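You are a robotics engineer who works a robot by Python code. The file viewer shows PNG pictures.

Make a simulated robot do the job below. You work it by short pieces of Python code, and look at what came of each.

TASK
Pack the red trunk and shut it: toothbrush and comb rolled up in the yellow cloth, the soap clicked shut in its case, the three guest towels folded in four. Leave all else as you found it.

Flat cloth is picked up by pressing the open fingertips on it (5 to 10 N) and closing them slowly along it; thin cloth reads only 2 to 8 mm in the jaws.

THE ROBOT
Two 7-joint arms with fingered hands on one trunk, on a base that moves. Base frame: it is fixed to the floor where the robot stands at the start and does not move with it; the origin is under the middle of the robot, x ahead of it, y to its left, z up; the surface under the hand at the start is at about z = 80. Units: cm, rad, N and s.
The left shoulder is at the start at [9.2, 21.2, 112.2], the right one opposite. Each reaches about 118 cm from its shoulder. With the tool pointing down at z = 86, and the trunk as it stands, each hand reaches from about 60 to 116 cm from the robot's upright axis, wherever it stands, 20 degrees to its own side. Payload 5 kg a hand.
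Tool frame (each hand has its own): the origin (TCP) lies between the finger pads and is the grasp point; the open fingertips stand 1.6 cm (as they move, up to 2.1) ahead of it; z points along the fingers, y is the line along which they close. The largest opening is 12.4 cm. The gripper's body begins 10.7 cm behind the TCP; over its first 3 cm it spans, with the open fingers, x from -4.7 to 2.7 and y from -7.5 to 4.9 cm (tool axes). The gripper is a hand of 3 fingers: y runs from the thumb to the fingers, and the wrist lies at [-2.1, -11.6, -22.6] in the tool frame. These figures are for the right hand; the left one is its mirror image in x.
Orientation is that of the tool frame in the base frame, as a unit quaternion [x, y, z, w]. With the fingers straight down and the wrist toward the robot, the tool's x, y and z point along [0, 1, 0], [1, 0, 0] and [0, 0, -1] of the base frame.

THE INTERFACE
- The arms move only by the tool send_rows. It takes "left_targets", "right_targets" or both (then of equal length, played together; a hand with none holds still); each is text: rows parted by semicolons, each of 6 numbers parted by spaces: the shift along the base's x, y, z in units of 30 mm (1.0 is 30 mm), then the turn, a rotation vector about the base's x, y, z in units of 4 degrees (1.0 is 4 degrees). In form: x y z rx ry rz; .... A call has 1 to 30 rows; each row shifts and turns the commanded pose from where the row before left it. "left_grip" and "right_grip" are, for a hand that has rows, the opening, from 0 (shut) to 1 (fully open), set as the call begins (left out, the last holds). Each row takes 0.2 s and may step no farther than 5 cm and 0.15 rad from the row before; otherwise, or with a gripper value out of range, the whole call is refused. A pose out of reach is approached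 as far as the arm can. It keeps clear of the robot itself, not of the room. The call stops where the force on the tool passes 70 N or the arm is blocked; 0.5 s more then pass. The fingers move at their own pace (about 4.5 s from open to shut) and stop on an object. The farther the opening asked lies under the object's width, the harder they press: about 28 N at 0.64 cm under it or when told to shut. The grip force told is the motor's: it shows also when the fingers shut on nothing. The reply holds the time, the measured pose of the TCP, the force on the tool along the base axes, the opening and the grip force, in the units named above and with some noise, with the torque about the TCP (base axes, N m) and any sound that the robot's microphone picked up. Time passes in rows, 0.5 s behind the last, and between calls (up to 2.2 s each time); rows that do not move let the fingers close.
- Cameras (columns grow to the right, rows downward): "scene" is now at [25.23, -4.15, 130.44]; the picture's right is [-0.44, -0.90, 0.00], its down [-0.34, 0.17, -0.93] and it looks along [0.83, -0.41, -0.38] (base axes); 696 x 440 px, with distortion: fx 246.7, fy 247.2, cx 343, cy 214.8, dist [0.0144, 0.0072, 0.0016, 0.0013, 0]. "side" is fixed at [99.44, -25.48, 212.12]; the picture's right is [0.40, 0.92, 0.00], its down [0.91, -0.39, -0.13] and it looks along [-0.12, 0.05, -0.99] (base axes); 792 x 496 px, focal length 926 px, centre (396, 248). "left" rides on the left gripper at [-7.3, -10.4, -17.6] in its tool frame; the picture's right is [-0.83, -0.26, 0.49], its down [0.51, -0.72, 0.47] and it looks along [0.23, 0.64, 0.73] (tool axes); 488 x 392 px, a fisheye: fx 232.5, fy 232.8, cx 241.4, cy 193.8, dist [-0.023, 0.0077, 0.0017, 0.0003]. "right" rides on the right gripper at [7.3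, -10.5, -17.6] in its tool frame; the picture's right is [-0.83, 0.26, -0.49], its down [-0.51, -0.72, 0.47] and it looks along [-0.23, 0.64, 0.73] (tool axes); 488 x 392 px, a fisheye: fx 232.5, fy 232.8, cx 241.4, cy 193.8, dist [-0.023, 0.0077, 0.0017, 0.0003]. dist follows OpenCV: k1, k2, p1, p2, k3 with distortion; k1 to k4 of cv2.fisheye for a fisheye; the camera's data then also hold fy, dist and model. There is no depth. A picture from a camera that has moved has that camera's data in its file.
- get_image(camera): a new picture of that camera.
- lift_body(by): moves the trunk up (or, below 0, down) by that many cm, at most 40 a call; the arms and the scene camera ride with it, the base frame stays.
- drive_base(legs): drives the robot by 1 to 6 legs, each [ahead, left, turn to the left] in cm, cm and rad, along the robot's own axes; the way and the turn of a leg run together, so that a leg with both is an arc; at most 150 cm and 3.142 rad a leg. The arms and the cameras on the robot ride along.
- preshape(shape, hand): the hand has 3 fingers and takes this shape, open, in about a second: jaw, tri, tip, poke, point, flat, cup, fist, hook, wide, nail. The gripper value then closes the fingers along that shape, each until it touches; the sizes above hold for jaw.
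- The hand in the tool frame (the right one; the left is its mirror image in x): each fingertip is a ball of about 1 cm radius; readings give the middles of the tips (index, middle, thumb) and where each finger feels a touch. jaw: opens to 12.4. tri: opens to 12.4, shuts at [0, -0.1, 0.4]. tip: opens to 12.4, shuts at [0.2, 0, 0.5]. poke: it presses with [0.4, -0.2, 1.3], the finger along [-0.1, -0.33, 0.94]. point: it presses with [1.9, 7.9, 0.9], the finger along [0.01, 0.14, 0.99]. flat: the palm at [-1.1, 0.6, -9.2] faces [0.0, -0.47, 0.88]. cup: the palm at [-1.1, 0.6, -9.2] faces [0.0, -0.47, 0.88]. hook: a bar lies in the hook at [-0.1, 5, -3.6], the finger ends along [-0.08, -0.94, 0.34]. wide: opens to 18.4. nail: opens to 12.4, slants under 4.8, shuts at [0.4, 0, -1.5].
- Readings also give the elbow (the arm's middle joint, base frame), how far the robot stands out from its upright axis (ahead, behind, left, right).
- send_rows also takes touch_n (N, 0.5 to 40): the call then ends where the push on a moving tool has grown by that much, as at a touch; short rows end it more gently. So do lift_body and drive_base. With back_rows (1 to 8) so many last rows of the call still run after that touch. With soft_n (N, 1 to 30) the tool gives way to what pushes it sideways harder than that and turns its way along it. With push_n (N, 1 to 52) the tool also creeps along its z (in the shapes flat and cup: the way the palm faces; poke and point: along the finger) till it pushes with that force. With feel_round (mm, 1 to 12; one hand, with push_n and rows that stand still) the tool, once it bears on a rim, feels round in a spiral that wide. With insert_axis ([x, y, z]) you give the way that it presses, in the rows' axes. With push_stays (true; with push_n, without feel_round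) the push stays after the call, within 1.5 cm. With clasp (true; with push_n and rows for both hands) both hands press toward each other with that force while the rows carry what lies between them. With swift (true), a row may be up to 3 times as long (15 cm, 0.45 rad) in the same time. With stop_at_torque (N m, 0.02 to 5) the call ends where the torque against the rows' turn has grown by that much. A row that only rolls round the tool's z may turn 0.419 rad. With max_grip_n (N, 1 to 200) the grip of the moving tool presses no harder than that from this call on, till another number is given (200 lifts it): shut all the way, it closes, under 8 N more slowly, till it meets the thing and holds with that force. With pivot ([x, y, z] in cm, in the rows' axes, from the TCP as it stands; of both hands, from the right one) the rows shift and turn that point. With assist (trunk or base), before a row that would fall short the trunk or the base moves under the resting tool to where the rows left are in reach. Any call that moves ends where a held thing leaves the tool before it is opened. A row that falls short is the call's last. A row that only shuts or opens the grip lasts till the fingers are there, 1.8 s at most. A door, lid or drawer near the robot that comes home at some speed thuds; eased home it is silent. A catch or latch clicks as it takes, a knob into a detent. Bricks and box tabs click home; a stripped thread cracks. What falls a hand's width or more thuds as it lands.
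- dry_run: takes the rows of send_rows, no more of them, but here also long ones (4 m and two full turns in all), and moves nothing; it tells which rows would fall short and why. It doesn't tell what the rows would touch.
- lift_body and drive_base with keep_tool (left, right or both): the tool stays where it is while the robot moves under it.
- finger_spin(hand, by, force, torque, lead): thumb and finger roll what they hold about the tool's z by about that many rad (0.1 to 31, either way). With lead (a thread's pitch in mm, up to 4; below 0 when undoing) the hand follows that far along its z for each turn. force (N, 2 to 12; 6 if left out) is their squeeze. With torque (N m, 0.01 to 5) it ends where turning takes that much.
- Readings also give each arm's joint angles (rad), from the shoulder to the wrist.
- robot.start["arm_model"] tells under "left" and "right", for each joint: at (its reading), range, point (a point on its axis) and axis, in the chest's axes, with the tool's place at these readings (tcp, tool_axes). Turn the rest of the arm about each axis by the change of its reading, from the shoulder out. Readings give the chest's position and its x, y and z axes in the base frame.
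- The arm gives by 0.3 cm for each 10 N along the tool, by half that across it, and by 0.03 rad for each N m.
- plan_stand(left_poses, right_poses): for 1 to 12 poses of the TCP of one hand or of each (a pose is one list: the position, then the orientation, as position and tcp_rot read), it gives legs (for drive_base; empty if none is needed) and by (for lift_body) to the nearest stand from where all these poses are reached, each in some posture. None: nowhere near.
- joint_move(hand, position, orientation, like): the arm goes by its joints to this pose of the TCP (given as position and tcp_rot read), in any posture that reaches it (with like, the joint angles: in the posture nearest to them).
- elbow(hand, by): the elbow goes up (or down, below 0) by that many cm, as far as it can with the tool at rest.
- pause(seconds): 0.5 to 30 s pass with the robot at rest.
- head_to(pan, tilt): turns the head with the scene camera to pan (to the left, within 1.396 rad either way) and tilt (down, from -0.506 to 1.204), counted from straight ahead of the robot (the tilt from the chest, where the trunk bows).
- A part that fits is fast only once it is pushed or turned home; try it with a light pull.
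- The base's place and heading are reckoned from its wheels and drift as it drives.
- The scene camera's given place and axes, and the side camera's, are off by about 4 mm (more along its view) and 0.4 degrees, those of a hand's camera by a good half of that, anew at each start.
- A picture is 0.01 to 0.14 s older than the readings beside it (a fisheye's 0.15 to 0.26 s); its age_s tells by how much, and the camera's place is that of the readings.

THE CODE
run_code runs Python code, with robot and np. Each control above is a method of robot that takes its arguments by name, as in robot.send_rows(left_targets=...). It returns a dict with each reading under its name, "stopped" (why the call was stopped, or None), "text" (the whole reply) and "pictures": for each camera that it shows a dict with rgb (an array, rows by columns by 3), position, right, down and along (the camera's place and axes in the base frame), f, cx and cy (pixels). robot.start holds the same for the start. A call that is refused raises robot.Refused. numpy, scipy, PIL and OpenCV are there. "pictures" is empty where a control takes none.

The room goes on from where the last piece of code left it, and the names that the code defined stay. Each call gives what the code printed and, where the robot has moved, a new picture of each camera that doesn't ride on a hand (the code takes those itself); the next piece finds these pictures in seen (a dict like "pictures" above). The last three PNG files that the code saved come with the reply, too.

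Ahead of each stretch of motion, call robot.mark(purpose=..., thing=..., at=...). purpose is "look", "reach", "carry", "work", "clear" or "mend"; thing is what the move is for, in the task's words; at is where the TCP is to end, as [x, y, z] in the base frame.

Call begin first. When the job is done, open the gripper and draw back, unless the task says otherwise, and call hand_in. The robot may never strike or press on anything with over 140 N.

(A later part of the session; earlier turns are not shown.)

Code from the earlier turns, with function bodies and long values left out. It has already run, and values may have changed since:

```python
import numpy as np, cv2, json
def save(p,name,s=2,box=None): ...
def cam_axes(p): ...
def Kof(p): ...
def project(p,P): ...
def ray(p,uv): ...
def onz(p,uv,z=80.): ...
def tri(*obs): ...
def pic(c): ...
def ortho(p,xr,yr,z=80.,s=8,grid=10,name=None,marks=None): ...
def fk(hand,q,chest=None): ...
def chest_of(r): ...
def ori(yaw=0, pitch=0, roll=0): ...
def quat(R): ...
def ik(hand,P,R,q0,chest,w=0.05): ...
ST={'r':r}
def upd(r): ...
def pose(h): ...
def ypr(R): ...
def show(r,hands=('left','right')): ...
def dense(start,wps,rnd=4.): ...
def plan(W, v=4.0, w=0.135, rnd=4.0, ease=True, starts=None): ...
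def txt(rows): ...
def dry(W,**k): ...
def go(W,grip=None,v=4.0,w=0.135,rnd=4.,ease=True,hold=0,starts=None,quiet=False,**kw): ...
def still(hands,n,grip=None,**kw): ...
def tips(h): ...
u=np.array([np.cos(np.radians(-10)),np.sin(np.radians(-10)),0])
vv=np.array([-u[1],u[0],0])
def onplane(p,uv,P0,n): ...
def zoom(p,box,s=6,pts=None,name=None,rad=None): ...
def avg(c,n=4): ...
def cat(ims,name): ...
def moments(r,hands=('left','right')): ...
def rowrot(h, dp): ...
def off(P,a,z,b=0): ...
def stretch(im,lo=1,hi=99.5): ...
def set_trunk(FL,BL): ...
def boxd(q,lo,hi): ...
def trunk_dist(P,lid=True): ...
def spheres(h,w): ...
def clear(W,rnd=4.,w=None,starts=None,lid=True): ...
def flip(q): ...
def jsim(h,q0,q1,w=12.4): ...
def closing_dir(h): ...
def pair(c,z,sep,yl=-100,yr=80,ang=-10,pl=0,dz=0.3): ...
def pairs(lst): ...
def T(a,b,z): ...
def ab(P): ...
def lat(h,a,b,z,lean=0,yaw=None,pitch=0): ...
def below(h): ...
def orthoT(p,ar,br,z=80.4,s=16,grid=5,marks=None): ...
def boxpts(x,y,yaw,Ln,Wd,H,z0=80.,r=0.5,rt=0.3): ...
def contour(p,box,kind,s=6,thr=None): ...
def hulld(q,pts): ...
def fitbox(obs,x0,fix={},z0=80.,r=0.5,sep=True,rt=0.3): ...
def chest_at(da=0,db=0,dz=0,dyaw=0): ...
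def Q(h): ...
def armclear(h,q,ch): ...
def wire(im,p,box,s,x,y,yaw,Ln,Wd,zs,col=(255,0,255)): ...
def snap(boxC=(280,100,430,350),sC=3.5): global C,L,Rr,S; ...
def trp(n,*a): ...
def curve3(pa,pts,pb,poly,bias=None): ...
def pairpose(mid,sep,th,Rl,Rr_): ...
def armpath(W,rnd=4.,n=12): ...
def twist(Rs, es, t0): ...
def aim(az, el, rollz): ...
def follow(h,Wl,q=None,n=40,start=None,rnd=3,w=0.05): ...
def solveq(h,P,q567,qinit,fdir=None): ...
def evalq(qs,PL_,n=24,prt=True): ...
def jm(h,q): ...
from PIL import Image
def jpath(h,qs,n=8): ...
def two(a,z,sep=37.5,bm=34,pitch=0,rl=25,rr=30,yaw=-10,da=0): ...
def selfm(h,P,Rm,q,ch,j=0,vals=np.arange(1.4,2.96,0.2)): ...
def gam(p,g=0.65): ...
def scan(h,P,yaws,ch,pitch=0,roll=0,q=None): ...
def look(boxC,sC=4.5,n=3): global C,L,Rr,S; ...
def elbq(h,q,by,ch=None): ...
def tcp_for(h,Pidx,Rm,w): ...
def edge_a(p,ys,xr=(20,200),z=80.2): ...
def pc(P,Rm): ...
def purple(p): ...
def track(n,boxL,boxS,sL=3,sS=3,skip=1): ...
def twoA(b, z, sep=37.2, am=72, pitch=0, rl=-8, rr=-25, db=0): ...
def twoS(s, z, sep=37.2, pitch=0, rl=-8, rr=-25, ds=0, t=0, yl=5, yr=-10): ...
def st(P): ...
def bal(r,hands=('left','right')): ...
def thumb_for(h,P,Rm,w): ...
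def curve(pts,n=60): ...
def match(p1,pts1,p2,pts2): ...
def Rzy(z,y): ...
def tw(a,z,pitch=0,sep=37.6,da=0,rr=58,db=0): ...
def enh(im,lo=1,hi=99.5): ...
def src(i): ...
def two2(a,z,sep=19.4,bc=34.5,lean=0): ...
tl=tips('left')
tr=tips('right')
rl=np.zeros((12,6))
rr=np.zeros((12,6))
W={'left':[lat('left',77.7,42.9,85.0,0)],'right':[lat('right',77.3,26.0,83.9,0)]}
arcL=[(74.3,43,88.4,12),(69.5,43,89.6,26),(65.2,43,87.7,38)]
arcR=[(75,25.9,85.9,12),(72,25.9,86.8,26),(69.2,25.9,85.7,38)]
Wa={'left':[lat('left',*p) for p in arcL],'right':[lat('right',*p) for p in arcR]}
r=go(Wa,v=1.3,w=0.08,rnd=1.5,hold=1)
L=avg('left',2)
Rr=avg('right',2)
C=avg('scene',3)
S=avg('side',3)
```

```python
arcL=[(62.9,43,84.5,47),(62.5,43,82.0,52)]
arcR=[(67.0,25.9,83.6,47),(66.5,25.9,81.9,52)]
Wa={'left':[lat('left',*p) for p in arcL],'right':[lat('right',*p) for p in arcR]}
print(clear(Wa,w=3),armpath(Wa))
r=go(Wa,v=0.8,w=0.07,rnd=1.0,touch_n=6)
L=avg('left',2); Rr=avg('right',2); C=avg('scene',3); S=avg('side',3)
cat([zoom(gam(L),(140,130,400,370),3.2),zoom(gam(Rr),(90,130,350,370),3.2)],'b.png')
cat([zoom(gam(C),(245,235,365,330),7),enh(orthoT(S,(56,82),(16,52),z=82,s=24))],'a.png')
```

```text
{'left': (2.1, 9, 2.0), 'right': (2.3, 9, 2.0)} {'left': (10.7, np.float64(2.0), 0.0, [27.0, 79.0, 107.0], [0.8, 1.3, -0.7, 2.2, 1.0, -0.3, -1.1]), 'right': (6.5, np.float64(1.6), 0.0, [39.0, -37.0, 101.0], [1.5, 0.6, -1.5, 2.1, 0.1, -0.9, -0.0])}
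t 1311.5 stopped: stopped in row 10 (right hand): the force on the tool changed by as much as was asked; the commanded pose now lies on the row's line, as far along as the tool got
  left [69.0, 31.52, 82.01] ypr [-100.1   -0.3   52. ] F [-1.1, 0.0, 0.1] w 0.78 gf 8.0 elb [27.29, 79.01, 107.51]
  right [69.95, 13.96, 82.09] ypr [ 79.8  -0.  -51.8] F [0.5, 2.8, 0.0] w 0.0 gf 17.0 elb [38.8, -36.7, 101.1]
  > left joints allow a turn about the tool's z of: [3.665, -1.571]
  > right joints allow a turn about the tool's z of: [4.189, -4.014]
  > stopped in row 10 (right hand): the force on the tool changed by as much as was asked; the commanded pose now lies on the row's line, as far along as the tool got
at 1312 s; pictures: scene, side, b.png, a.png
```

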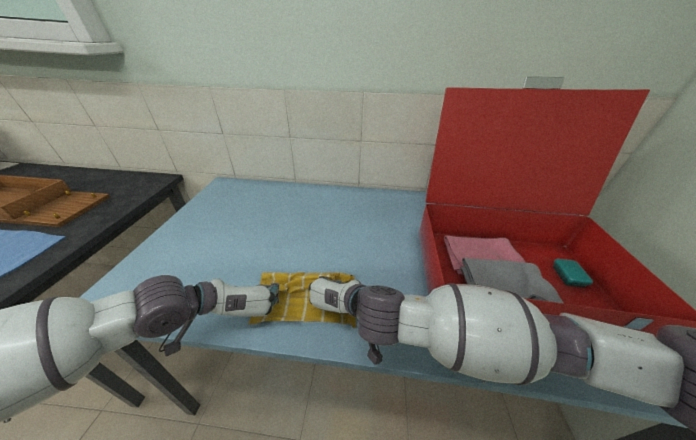

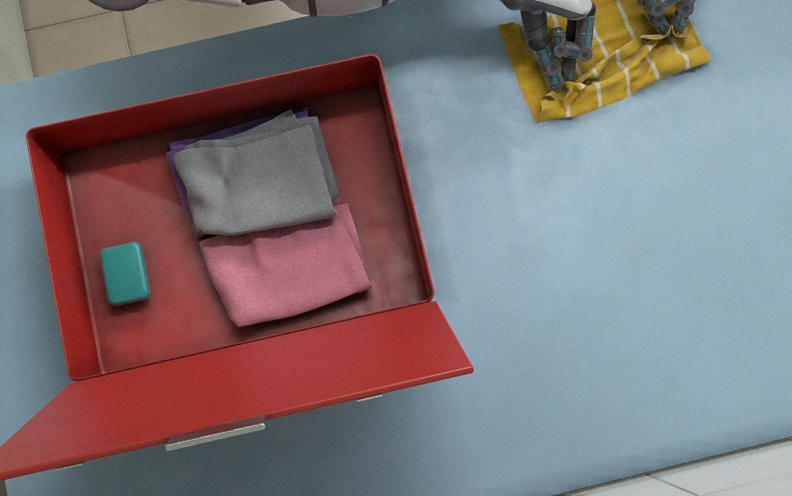

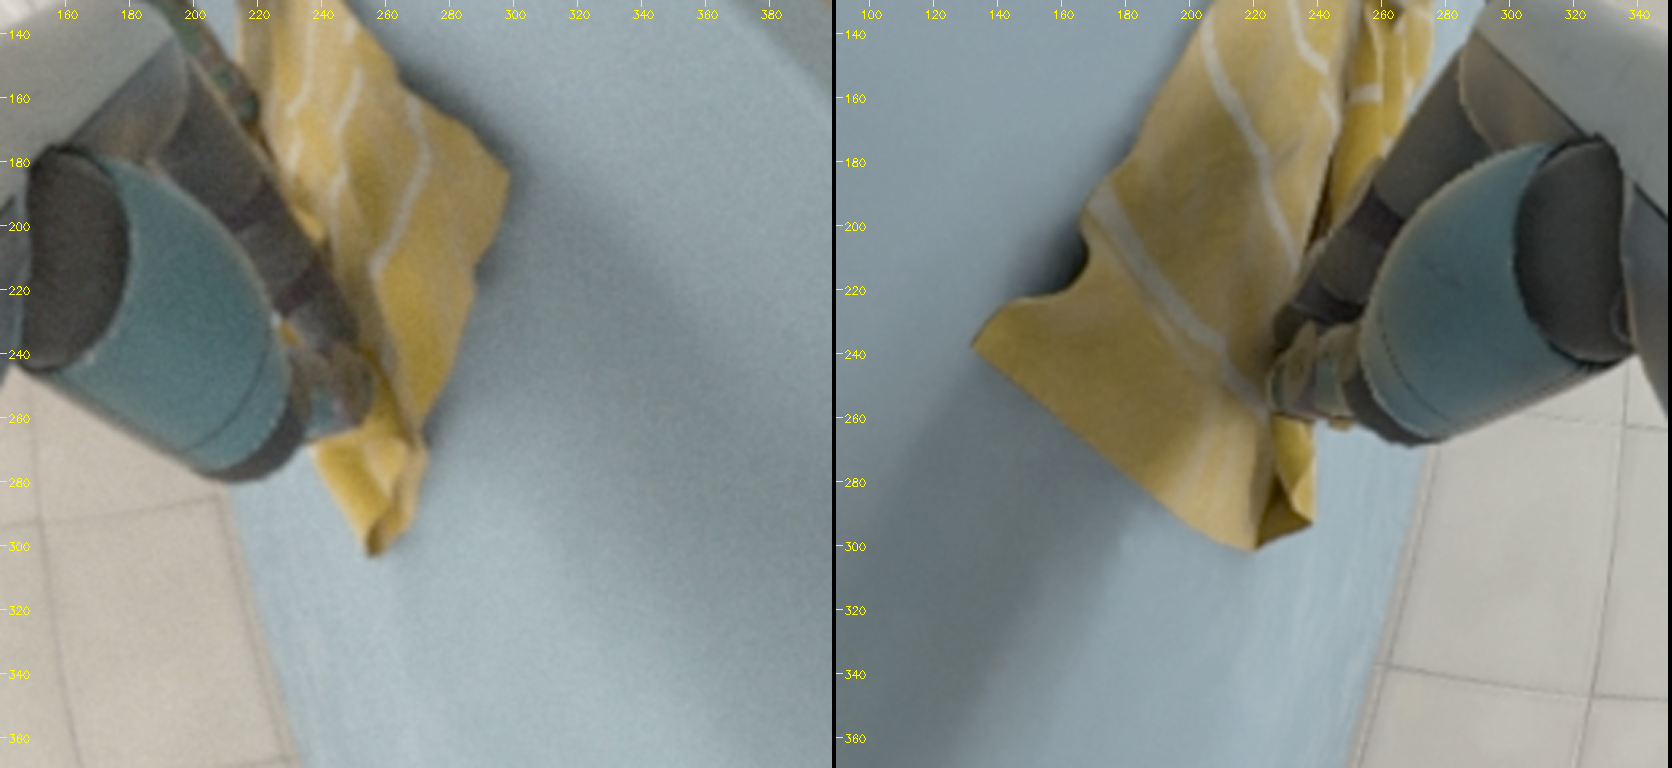

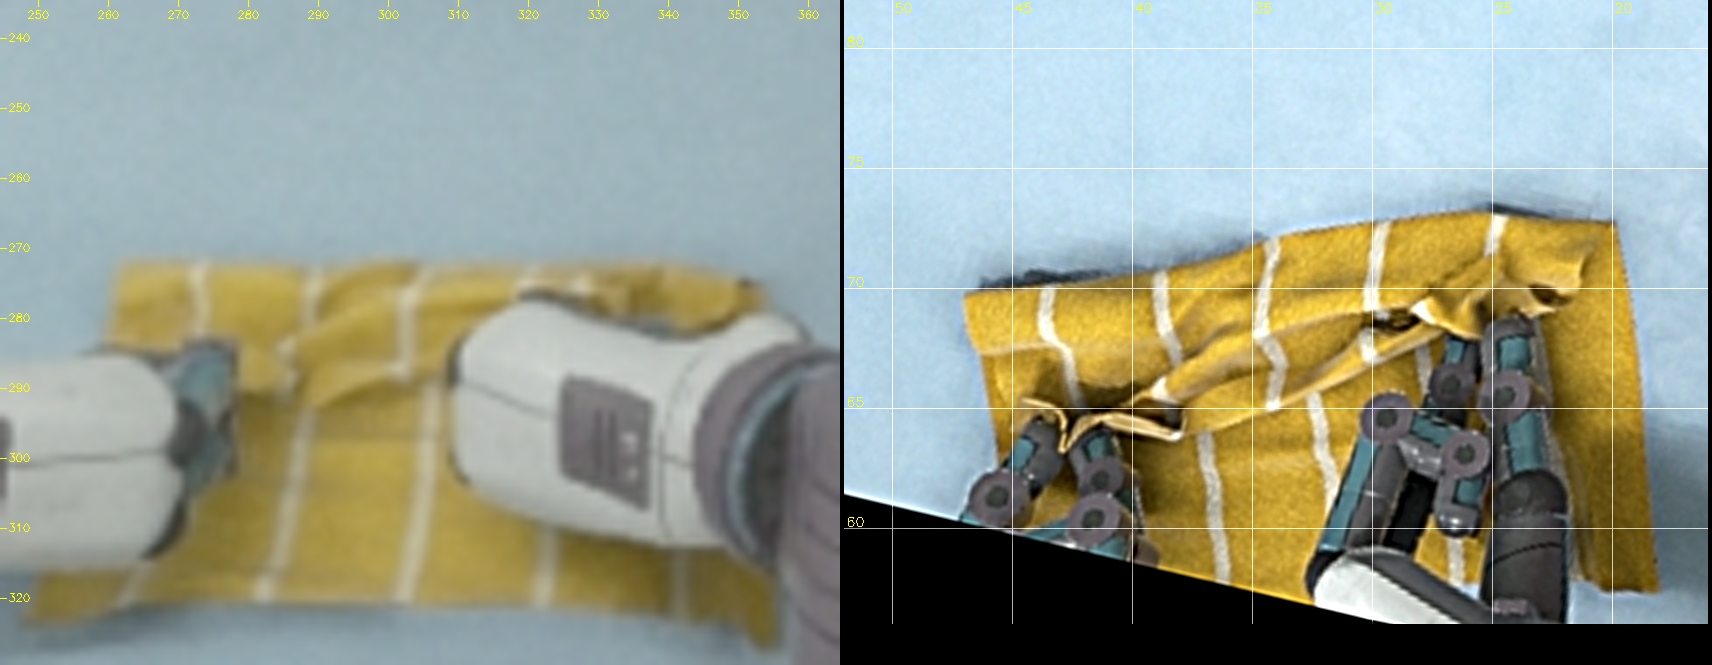

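```python
Wa={'left':[lat('left',62.0,43,82.3,52),lat('left',59.5,43,85,45),lat('left',56.8,42.8,86,22)],'right':[lat('right',65.9,25.9,82.2,52),lat('right',63,25.2,85,45),lat('right',57.6,22.8,86,22)]}
print(clear(Wa,w=3,rnd=2),armpath(Wa)); d=dry(Wa,v=1.5,rnd=2); print(follow('left',Wa['left'],n=3).round(1)); print(follow('right',Wa['right'],n=3).round(1))
if 'every row' in d['text']:
    robot.mark(purpose='clear',thing='yellow cloth',at=T(63,25,85).tolist())
    r=go({h:Wa[h][:1] for h in Wa},grip={'left':2.9,'right':2.9},v=0.15,ease=False,hold=2,quiet=True)
    robot.mark(purpose='reach',thing='near hem of the yellow cloth',at=T(57.4,22.8,82).tolist())
    r=go({h:Wa[h][1:] for h in Wa},v=1.4,w=0.09,rnd=2,hold=1)
    L=avg('left',3); Rr=avg('right',3); C=avg('scene',3); S=avg('side',3)
    tl=tips('left'); tr=tips('right')
    cat([orthoT(L,(50,76),(30,52),z=80.3,s=32,marks=[ab(tl[0]),ab(tl[2])]),orthoT(Rr,(50,76),(13,35),z=80.6,s=32,marks=[ab(tr[0]),ab(tr[2])])],'b.png')
    cat([zoom(gam(C),(245,255,365,340),7),enh(orthoT(S,(54,78),(16,52),z=81.5,s=24))],'a.png')
```

```text
{'left': (2.2, 9, 0.12), 'right': (2.2, 9, 0.0)} {'left': (10.8, np.float64(0.0), 0.0, [30.0, 79.0, 110.0], [1.0, 1.3, -0.7, 2.2, 1.5, -0.9, -1.0]), 'right': (6.6, np.float64(0.0), 0.0, [40.0, -40.0, 109.0], [1.7, 0.7, -1.5, 2.2, 0.9, -0.9, -0.0])}
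9 rows: every row is in reach
left fingertips at the last pose, as now bent (base frame): [[63.1, 31.3, 85.5], [62.0, 32.8, 93.1], [63.5, 33.2, 85.8]]
right fingertips at the last pose, as now bent (base frame): [[60.8, 13.3, 85.7], [59.1, 12.4, 93.4], [60.9, 11.5, 85.9]]
[[  0.    0.8   1.3  -0.7   2.2   1.   -0.3  -1.1   0.   27.2  79.  107.5]
 [  1.5   0.8   1.3  -0.7   2.2   1.1  -0.4  -1.1   0.   27.   79.7 109.6]
 [  3.    1.    1.3  -0.7   2.2   1.5  -0.9  -1.    0.   30.3  78.6 109.3]]
[[  0.    1.5   0.6  -1.5   2.1   0.1  -0.9  -0.    0.   38.8 -36.8 101.1]
 [  1.5   1.5   0.7  -1.5   2.2   0.2  -0.9  -0.    0.   39.1 -37.5 102.6]
 [  3.    1.7   0.7  -1.5   2.2   0.9  -0.9  -0.    0.   39.7 -40.3 109.1]]
t 1318.4 stopped: None
  left [63.36, 32.24, 86.08] ypr [-99.8  -0.   22. ] F [-1.0, 0.2, -0.2] w 3.02 gf 0.0 elb [30.51, 78.59, 109.6]
  right [60.62, 12.48, 86.29] ypr [ 79.9  -0.2 -22.4] F [0.0, 1.4, -0.7] w 2.96 gf 0.0 elb [39.68, -40.21, 108.91]
  > left joints allow a turn about the tool's z of: [3.316, -3.665]
  > right joints allow a turn about the tool's z of: [2.967, -4.189]
at 1318 s; pictures: scene, side, b.png, a.png
```

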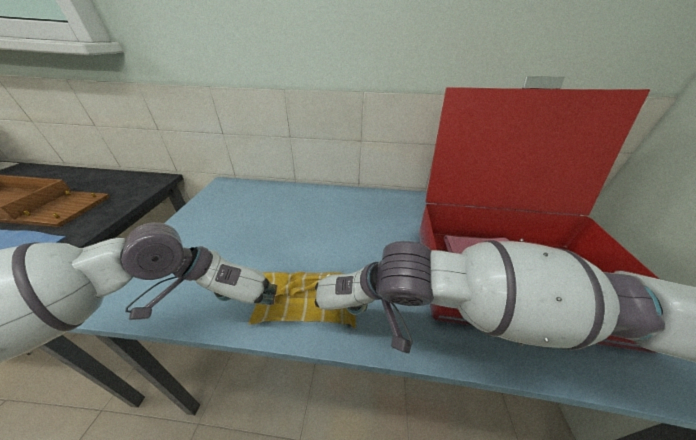

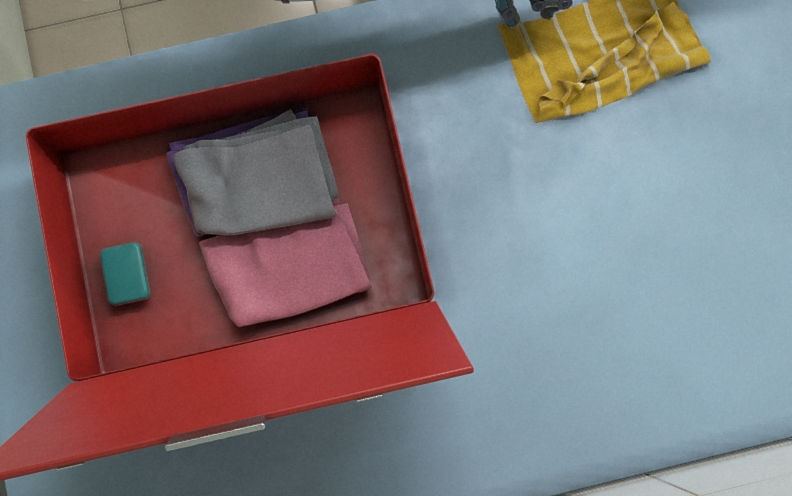

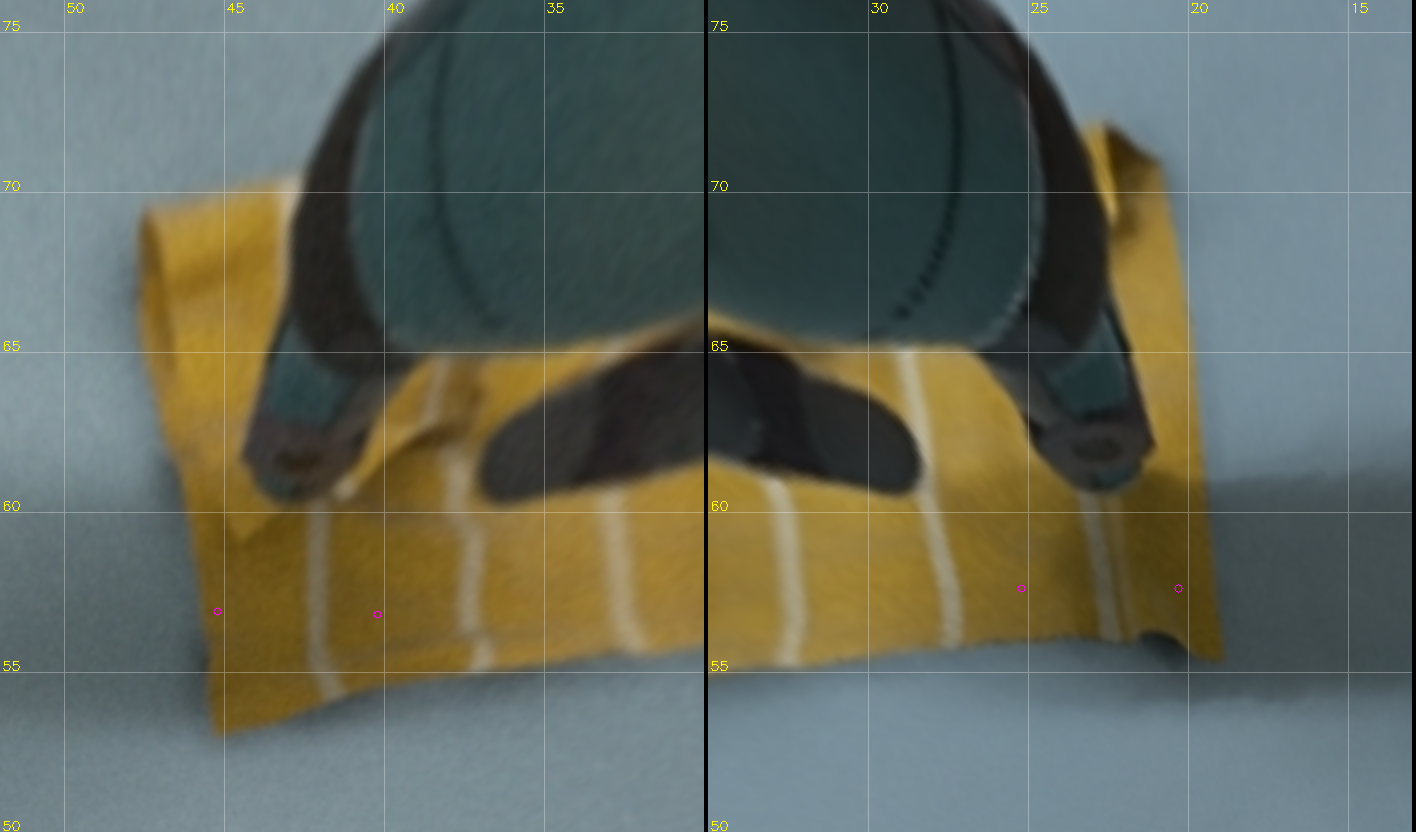

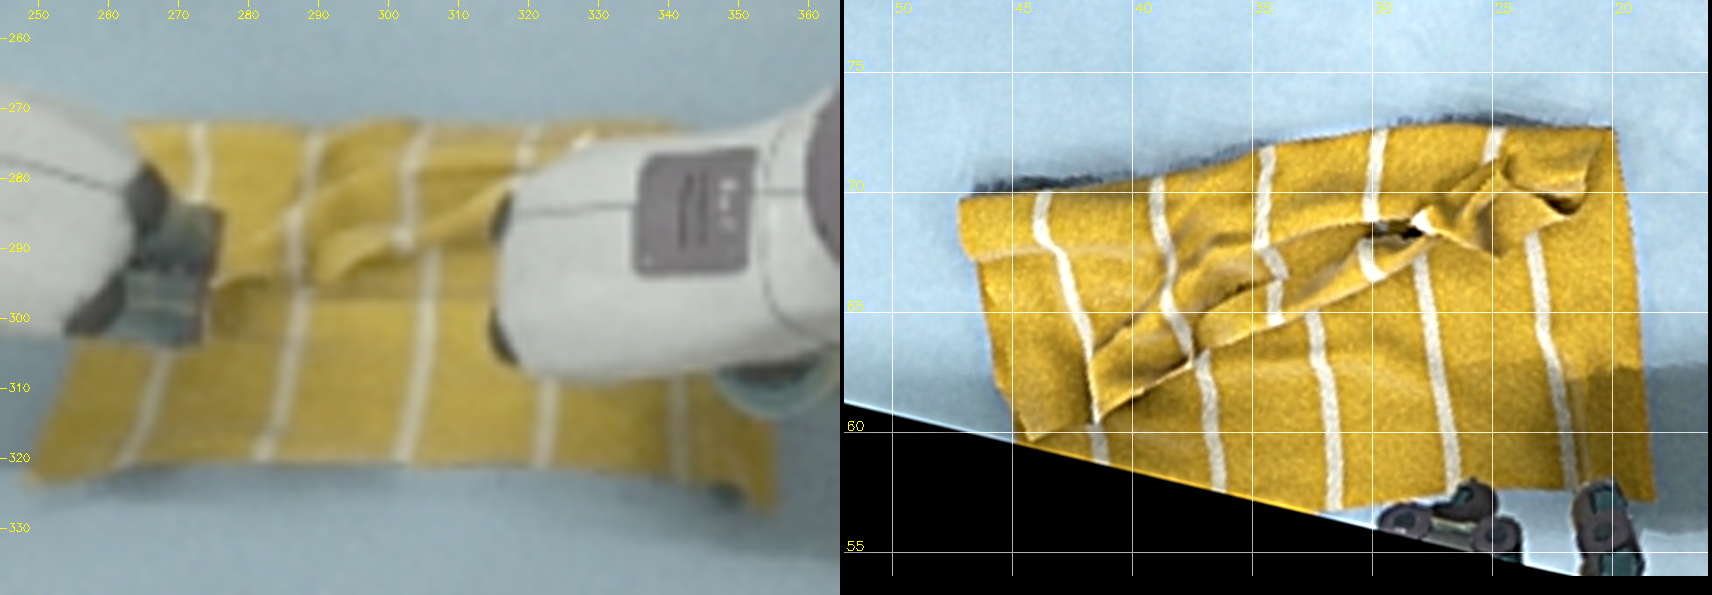

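```python
W={'left':[lat('left',55.9,42.3,83.2,25,pitch=0.4),lat('left',55.9,42.3,81.7,25,pitch=0.4)],'right':[lat('right',57.6,22.4,83.2,25,pitch=0.6),lat('right',57.6,22.4,81.75,25,pitch=0.6)]}
print(clear(W,w=3),armpath(W))
r=go(W,v=0.9,rnd=0.8,quiet=True,hold=1)
M0={h:np.array(r[h+'_moment']) for h in ('left','right')}; F0={h:np.array(r[h+'_wrist_force']) for h in ('left','right')}; print(F0)
r=still(('left','right'),6,push_n=7.5,insert_axis=[0,0,-1]); bal(r)
rl=np.zeros((12,6)); rr=np.zeros((12,6)); rr[:5,:3]=vv*1.25/5/3; rl[:5,:3]=-vv*1.25/5/3
r=show(robot.send_rows(left_targets=txt(rl),right_targets=txt(rr),left_grip=0,right_grip=0,push_n=7.5,insert_axis=[0,0,-1],max_grip_n=7.5))
r=still(('left','right'),3,grip={'left':0,'right':0},max_grip_n=18)
print(ab(pose('left')[0]),ab(pose('right')[0]))
robot.mark(purpose='work',thing='yellow cloth, outer turn',at=T(75.4,23.6,82.5).tolist())
W={'left':[lat('left',56.8,41.2,85.0,20)],'right':[lat('right',58.5,23.5,85.2,20)]}
r=go(W,v=1.0,hold=1)
L=avg('left',2); Rr=avg('right',2); C=avg('scene',3)
cat([zoom(gam(L),(140,130,380,350),3.2),zoom(gam(Rr),(110,130,350,350),3.2)],'b.png')
zoom(gam(C),(245,255,365,340),9,name='a.png')
```

```text
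{'left': (2.4, 9, 2.0), 'right': (2.7, 9, 2.0)} {'left': (16.0, np.float64(2.0), 0.0, [29.0, 79.0, 109.0], [0.9, 1.3, -0.8, 2.2, 1.4, -0.7, -1.1]), 'right': (9.2, np.float64(2.0), 0.0, [38.0, -40.0, 106.0], [1.6, 0.7, -1.6, 2.2, 0.7, -0.9, -0.0])}
{'left': array([-1. , -0.1,  0. ]), 'right': array([-0.1,  1.4, -0.3])}
t 1321.6 stopped: None
  left [62.36, 31.94, 81.57] ypr [-100.     0.7   25.2] F [-1.2, 0.7, 6.1] w 2.7 gf 0.1 elb [29.09, 78.8, 108.78]
  right [60.62, 12.1, 81.91] ypr [ 79.7   0.8 -25. ] F [0.9, 0.1, 8.3] w 2.96 gf 0.0 elb [37.9, -40.4, 105.8]
  > left_mean force: [-0.92, 0.27, 6.36]
  > left_touch: [[-0.45, 2.68, 1.74], -, -]
  > right_mean force: [0.76, 0.63, 6.12]
  > right_touch: [[0.56, 2.71, 1.67], -, [0.42, -2.95, 1.63]]
  > left joints allow a turn about the tool's z of: [3.491, -3.84]
  > right joints allow a turn about the tool's z of: [3.142, -4.189]
  load at tool y: {'left': 4.1, 'right': 0.8}
t 1324.6 stopped: None
  left [62.16, 30.67, 81.66] ypr [-100.     0.6   25.2] F [-0.7, -1.1, 7.3] w 0.0 gf 7.5 elb [29.6, 78.3, 107.7]
  right [60.76, 13.35, 81.95] ypr [ 79.8   0.8 -25. ] F [0.1, 1.9, 8.3] w 0.0 gf 7.2 elb [38.71, -39.49, 105.3]
  > left_mean force: [-0.36, -1.26, 7.2]
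  > right_mean force: [0.76, 2.15, 7.46]
  > right_touch: [[0.66, 1.18, 1.63], -, -]
  > left joints allow a turn about the tool's z of: [3.491, -3.84]
  > right joints allow a turn about the tool's z of: [3.142, -4.189]
t 1325.5 stopped: None
  left [62.15, 30.65, 81.64] ypr [-100.     0.6   25.2] F [-1.3, -1.6, 6.6] w 0.0 gf 19.0 elb [29.6, 78.3, 107.7]
  right [60.78, 13.37, 81.92] ypr [ 79.8   0.8 -25. ] F [0.6, 2.2, 6.4] w 0.0 gf 18.3 elb [38.69, -39.41, 105.2]
  > left_mean force: [-0.89, -1.23, 6.81]
  > right_mean force: [0.56, 2.2, 7.67]
  > right_touch: [[0.7, 1.26, 1.66], -, -]
  > left joints allow a turn about the tool's z of: [3.491, -3.84]
  > right joints allow a turn about the tool's z of: [3.142, -4.189]
[55.9 41. ] [57.5 23.7]
t 1327.2 stopped: None
  left [63.17, 30.8, 84.69] ypr [-100.1   -0.2   19.8] F [-1.1, 0.3, -0.2] w 0.0 gf 3.0 elb [31.58, 77.4, 107.5]
  right [61.75, 12.87, 85.16] ypr [ 80.3  -0.2 -19.9] F [-0.1, 1.4, -0.9] w 0.0 gf 8.4 elb [40.19, -39.59, 108.4]
  > left joints allow a turn about the tool's z of: [3.316, -3.665]
  > right joints allow a turn about the tool's z of: [2.967, -4.014]
at 1328 s; pictures: scene, side, b.png, a.png
```

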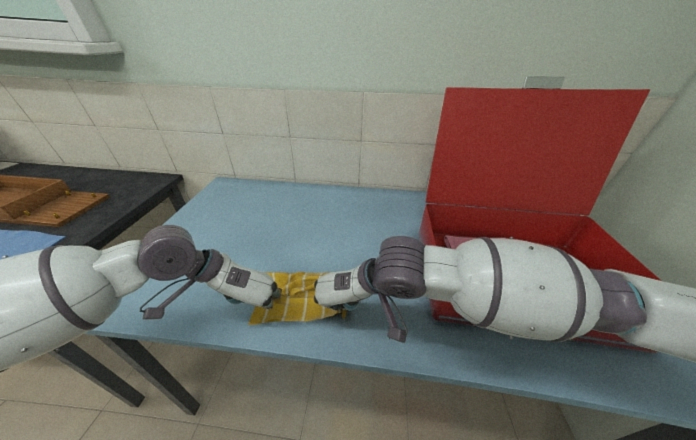

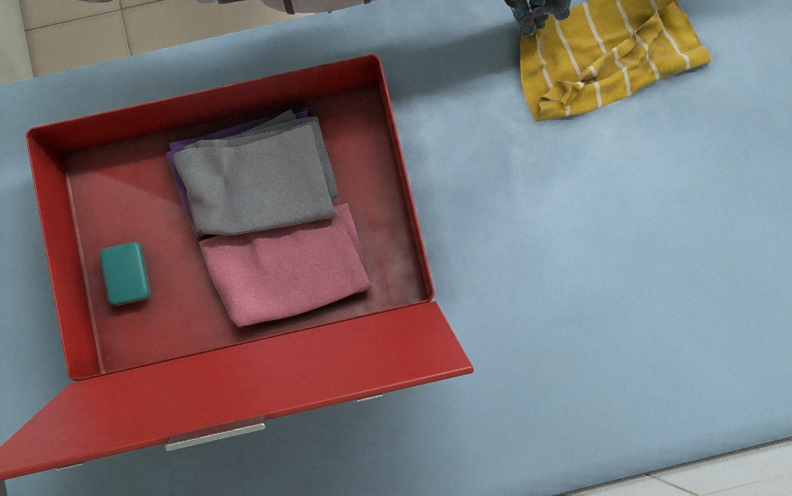

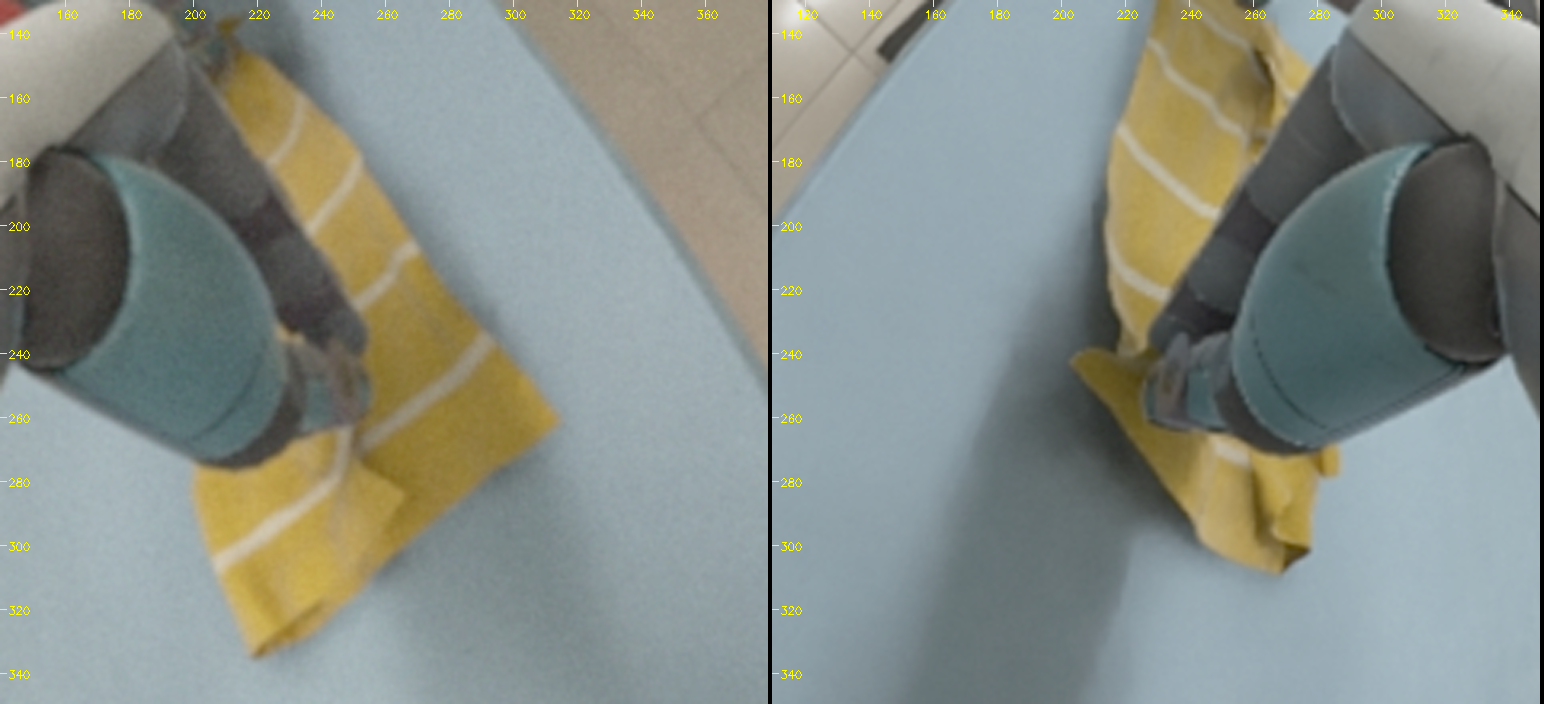

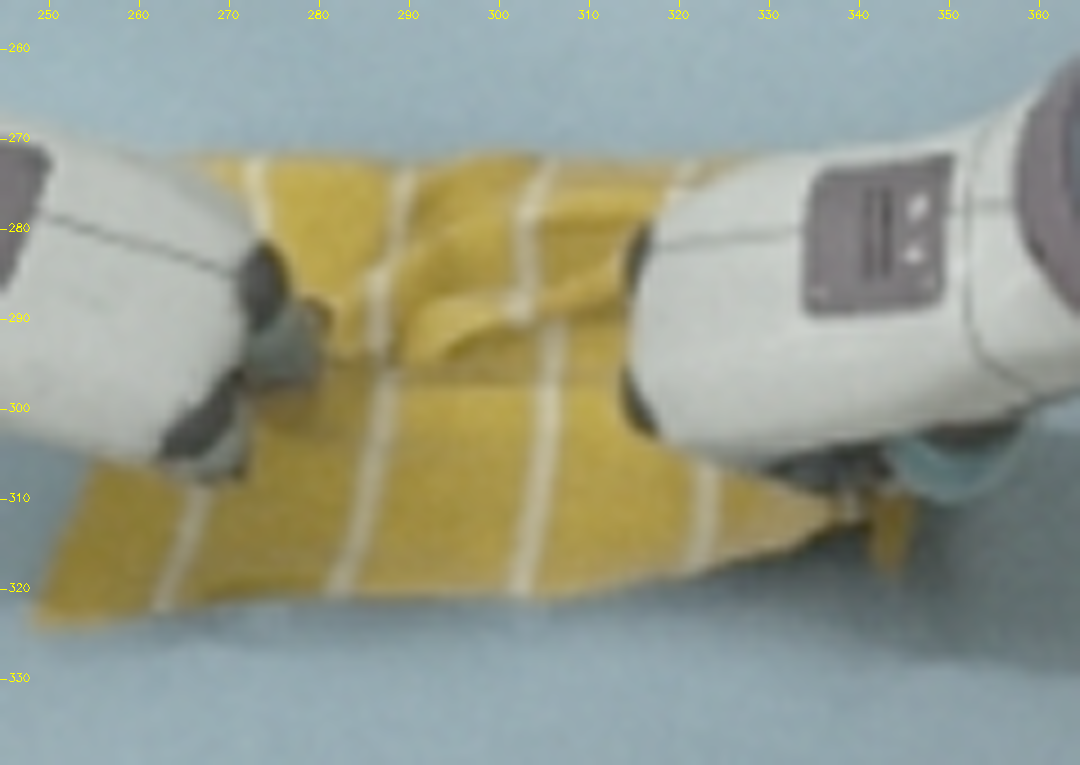

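```python
robot.mark(purpose='mend',thing='near hem of the yellow cloth',at=T(55.9,42.3,81.6).tolist())
W={'left':[lat('left',55.9,42.3,83.6,15,pitch=2.4),lat('left',55.9,42.3,81.7,15,pitch=2.4)]}
r=go(W,grip={'left':3.0},v=0.4,rnd=0.5,quiet=True,hold=1)
M0['left']=np.array(r['left_moment']); F0['left']=np.array(r['left_wrist_force']); print(r['left_gripper_width'],r['left_fingertips'])
r=still(('left',),6,push_n=7.5,insert_axis=[0,0,-1]); o=bal(r,('left',))
```

```text
2.99 [[-0.24, 2.61, 0.56], [1.36, -0.41, -5.65], [0.0, -2.59, 0.25]]
t 1331.8 stopped: None
  left [62.34, 31.89, 81.46] ypr [-100.     2.2   15.1] F [-1.6, -0.9, 7.8] w 2.06 gf 1.3 elb [31.01, 77.4, 106.7]
  > left_mean force: [-1.52, 0.48, 5.23]
  > left_touch: [[-0.58, 1.79, 1.65], -, [-0.45, -1.91, 1.56]]
  > right_mean force: [-0.04, 1.15, -0.87]
  > left joints allow a turn about the tool's z of: [2.793, -3.491]
  load at tool y: {'left': -2.0}
at 1332 s; pictures: scene, side
```

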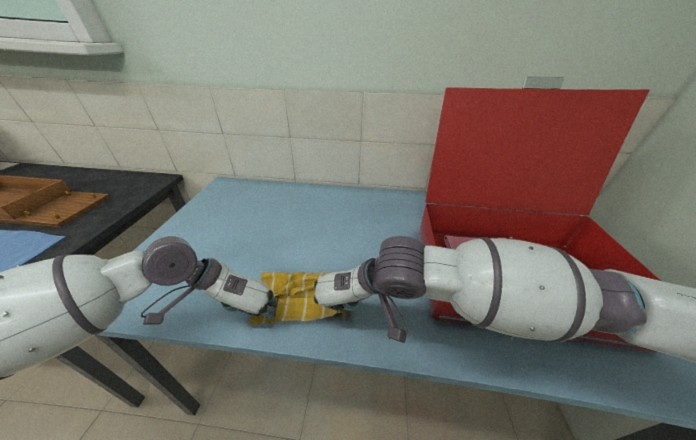

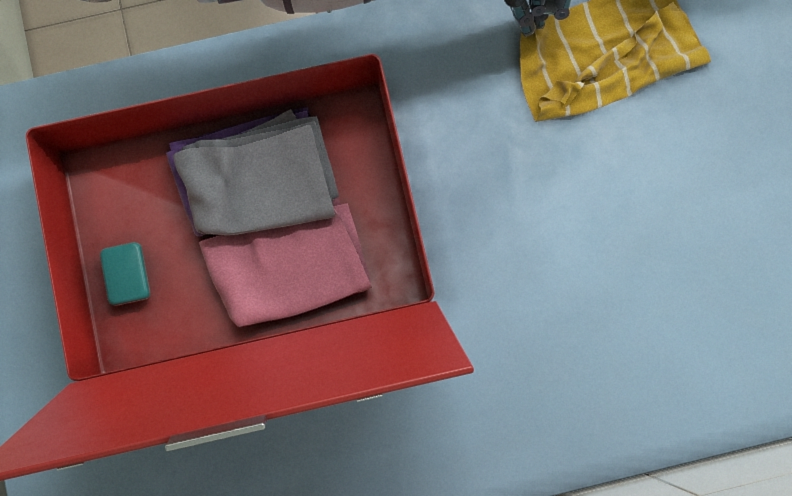

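```python
rl=np.zeros((10,6)); rl[:4,:3]=-vv*0.9/4/3
r=show(robot.send_rows(left_targets=txt(rl),left_grip=0,push_n=7.5,insert_axis=[0,0,-1],max_grip_n=7.5),('left',))
r=still(('left',),3,grip={'left':0},max_grip_n=18)
robot.mark(purpose='work',thing='yellow cloth, outer turn',at=T(71.4,41.3,82.3).tolist())
r=go({'left':[lat('left',56.8,41.3,85.0,18)]},v=1.0,hold=1)
L=avg('left',2); C=avg('scene',3)
cat([zoom(gam(L),(140,130,380,350),3.2),zoom(gam(C),(245,255,365,340),8)],'b.png')
```

```text
t 1334.3 stopped: None
  left [62.22, 31.13, 81.45] ypr [-99.9   2.1  15.1] F [-1.2, 2.5, 8.9] w 0.72 gf 7.3 elb [31.3, 77.1, 106.2]
  > left_mean force: [-0.81, 1.95, 8.13]
  > left_touch: [-, -, [-0.31, -0.87, 1.2]]
  > right_mean force: [-0.07, 1.16, -0.88]
  > left joints allow a turn about the tool's z of: [3.316, -3.491]
t 1335.8 stopped: stopped in row 3 (left hand): the held thing left the tool; the commanded pose is now the measured one
  left [62.24, 31.1, 81.64] ypr [-99.9   2.2  15. ] F [-1.6, 1.0, 3.2] w 0.0 gf 17.7 elb [31.41, 77.12, 106.29]
  > left_mean force: [0.04, 0.31, 8.86]
  > right_mean force: [-0.05, 1.17, -0.9]
  > left joints allow a turn about the tool's z of: [3.316, -3.491]
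  > stopped in row 3 (left hand): the held thing left the tool; the commanded pose is now the measured one
t 1337.8 stopped: None
  left [63.11, 30.82, 84.8] ypr [-100.     0.2   17.9] F [-1.1, 0.1, -0.1] w 0.0 gf 3.5 elb [31.9, 77.21, 107.1]
  > left joints allow a turn about the tool's z of: [3.316, -3.491]
at 1338 s; pictures: scene, side, b.png
```

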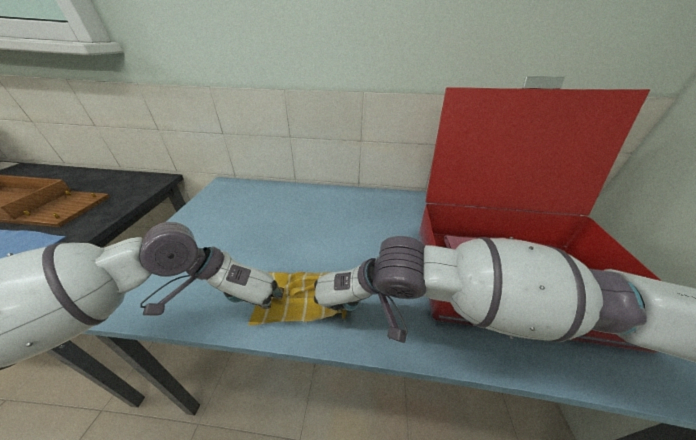

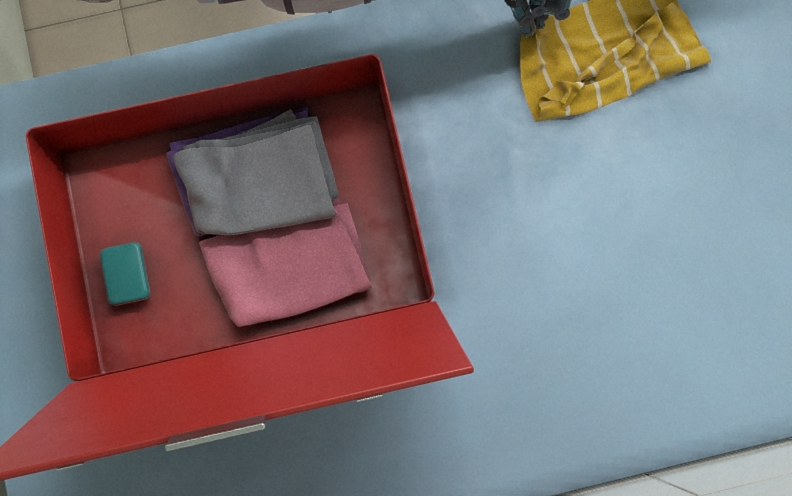

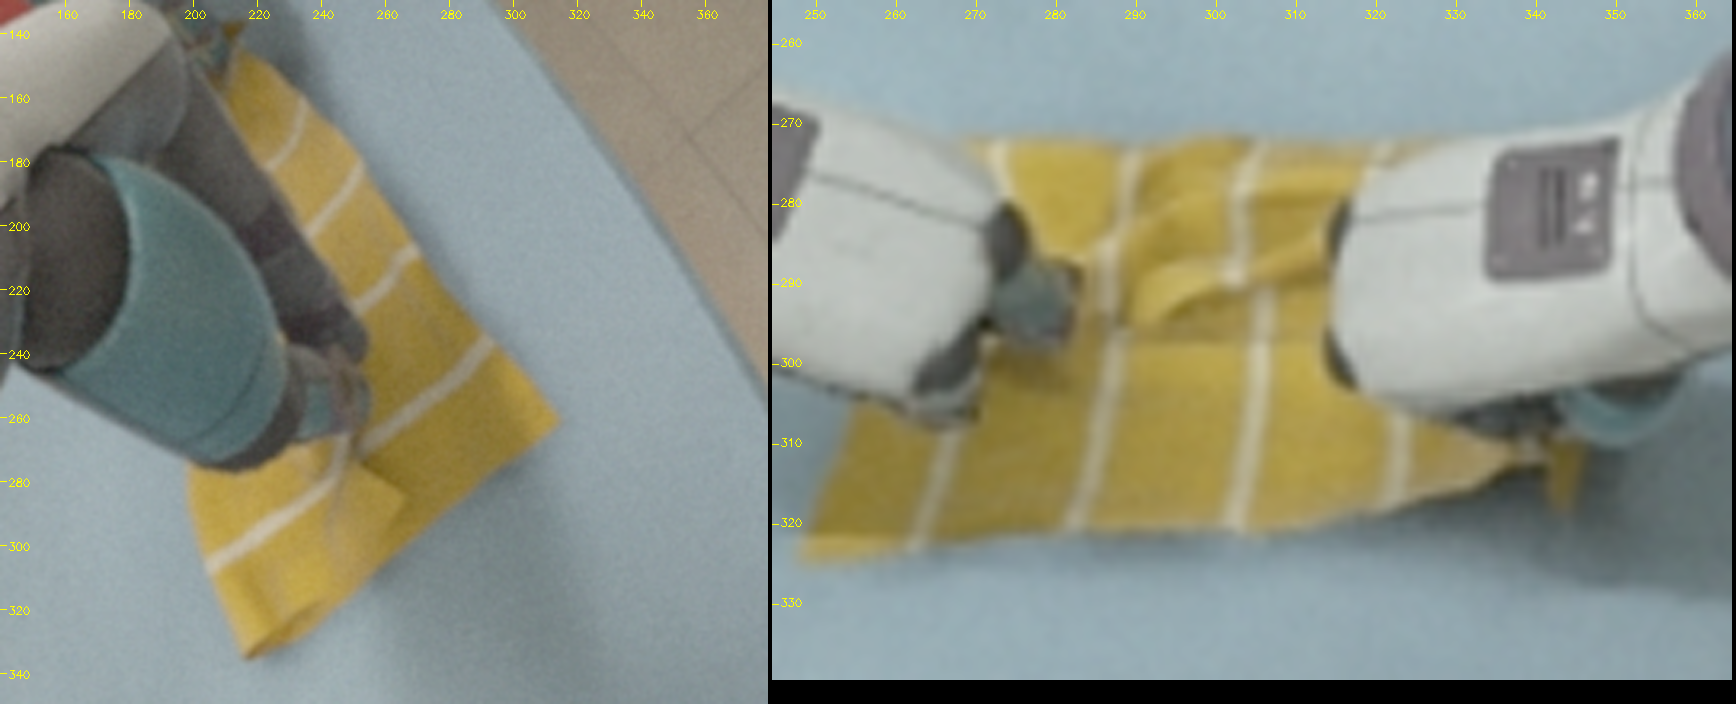

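```python
robot.mark(purpose='mend',thing='near hem of the yellow cloth',at=T(55.9,41.6,81.6).tolist())
W={'left':[lat('left',55.9,41.5,83.8,8,pitch=1.2),lat('left',55.9,41.5,81.7,8,pitch=1.2)]}
r=go(W,grip={'left':4.6},v=0.32,w=0.04,rnd=0.5,quiet=True,hold=1)
M0['left']=np.array(r['left_moment']); F0['left']=np.array(r['left_wrist_force']); print(r['left_gripper_width'],r['left_fingertips'])
r=still(('left',),6,push_n=7.5,insert_axis=[0,0,-1]); o=bal(r,('left',))
L=avg('left',2); tl=tips('left')
Image.fromarray(orthoT(L,(50,66),(32,50),z=80.3,s=45,marks=[ab(tl[0]),ab(tl[2])])).save('b.png')
```

```text
4.55 [[-0.06, 3.26, 0.54], [1.32, -0.42, -5.6], [0.05, -3.37, 0.39]]
t 1342.6 stopped: None
  left [62.28, 31.16, 81.56] ypr [-100.1    0.6    8.3] F [-1.0, 0.3, 6.8] w 4.55 gf 0.1 elb [33.31, 75.7, 104.8]
  > left_mean force: [-1.23, 0.26, 6.0]
  > left_touch: [-, -, [-0.47, -3.91, 1.58]]
  > right_mean force: [-0.02, 1.2, -0.88]
  > left joints allow a turn about the tool's z of: [2.793, -2.443]
  load at tool y: {'left': -3.5}
at 1343 s; pictures: scene, side, b.png
```

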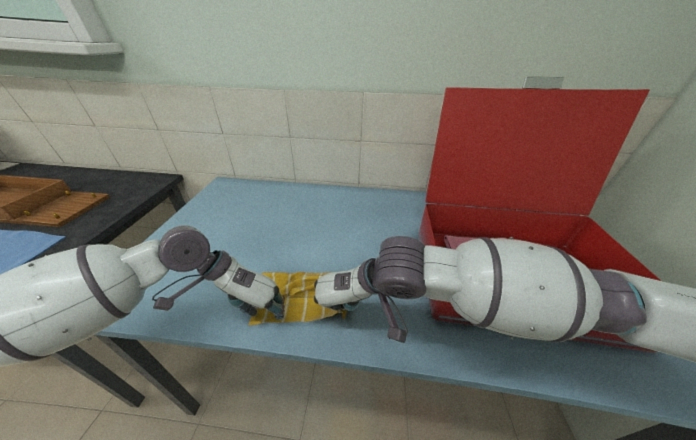

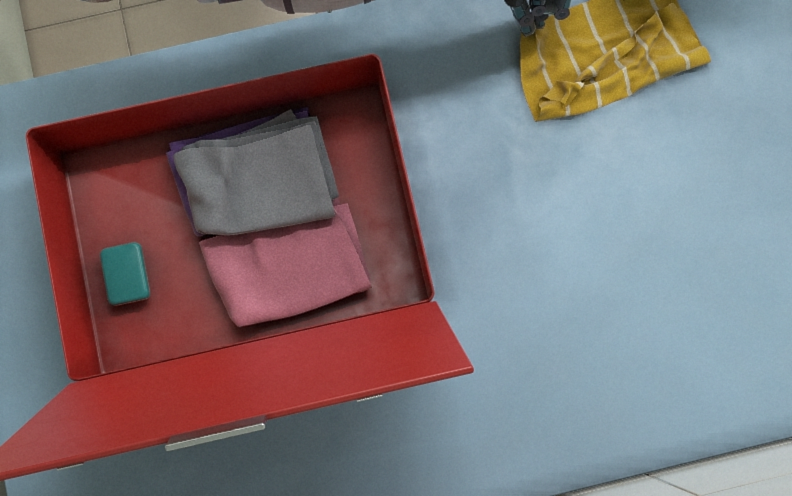

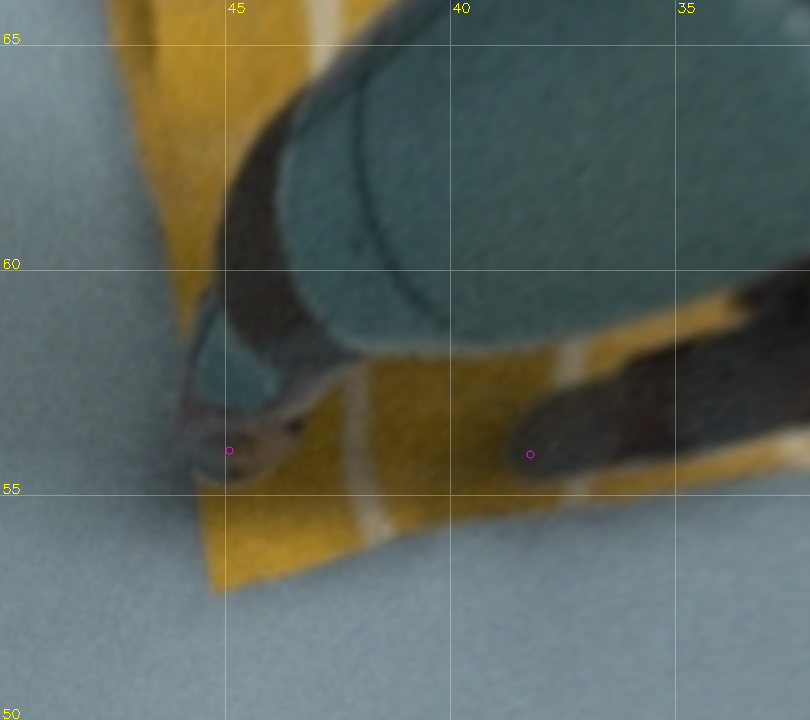

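```python
import inspect
r=ST['r']; print(r['text'])
ps=pic('side'); pl=pic('left'); pr=pic('right'); psc=pic('scene')
Image.fromarray(cv2.resize(ps['rgb'],None,fx=1.6,fy=1.6,interpolation=cv2.INTER_CUBIC)).save('a.png')
Image.fromarray(np.hstack([cv2.resize(pl['rgb'],None,fx=1.6,fy=1.6,interpolation=cv2.INTER_CUBIC),cv2.resize(pr['rgb'],None,fx=1.6,fy=1.6,interpolation=cv2.INTER_CUBIC)])).save('b.png')
Image.fromarray(cv2.resize(psc['rgb'],None,fx=2,fy=2,interpolation=cv2.INTER_CUBIC)).save('c.png')
```

```text
time: 1342.6
left_position: [62.28, 31.16, 81.56]
left_tcp_rot: [0.994, -0.087, 0.072, 0.012]
left_wrist_force: [-1.0, 0.3, 6.8]
left_mean force: [-1.23, 0.26, 6.0]
left_moment: [0.27, -0.14, 0.09]
left_gripper_width: 4.55
left_gripper_force: 0.1
left_shape: tip
left_fingertips: [[-0.06, 3.26, 0.54], [1.32, -0.42, -5.6], [0.05, -3.37, 0.39]]
left_touch: [-, -, [-0.47, -3.91, 1.58]]
left_joint angles: [1.018, 1.143, -0.766, 2.077, 1.604, -1.068, -1.004]
left_elbow: [33.31, 75.7, 104.8]
right_position: [61.69, 12.86, 85.16]
right_tcp_rot: [0.083, 0.981, -0.016, 0.173]
right_wrist_force: [0.0, 1.1, -0.8]
right_mean force: [-0.02, 1.2, -0.88]
right_moment: [-0.14, -0.05, -0.06]
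right_gripper_width: 0.0
right_gripper_force: 8.4
right_shape: tip
right_fingertips: [[0.42, 0.58, 0.48], [-1.21, -0.32, -7.1], [-0.16, -1.08, 0.49]]
right_joint angles: [1.679, 0.707, -1.522, 2.176, 0.925, -0.902, -0.091]
right_elbow: [40.19, -39.48, 108.41]
left joints allow a turn about the tool's z of: [2.793, -2.443]
trunk travel left (down, up): [-42.2, 14.2]
robot x, y, heading: [3.62, 15.54, -0.139]
stands out: [61.0, 26.0, 73.0, 57.0]
chest position: [9.52, 14.65, 123.61]
chest axes: [[0.8736, -0.1203, -0.4715], [0.1365, 0.9906, 0.0002], [0.4671, -0.0646, 0.8818]]
head pan, tilt: [0.098, 0.649]
at 1343 s; pictures: a.png, b.png, c.png
```

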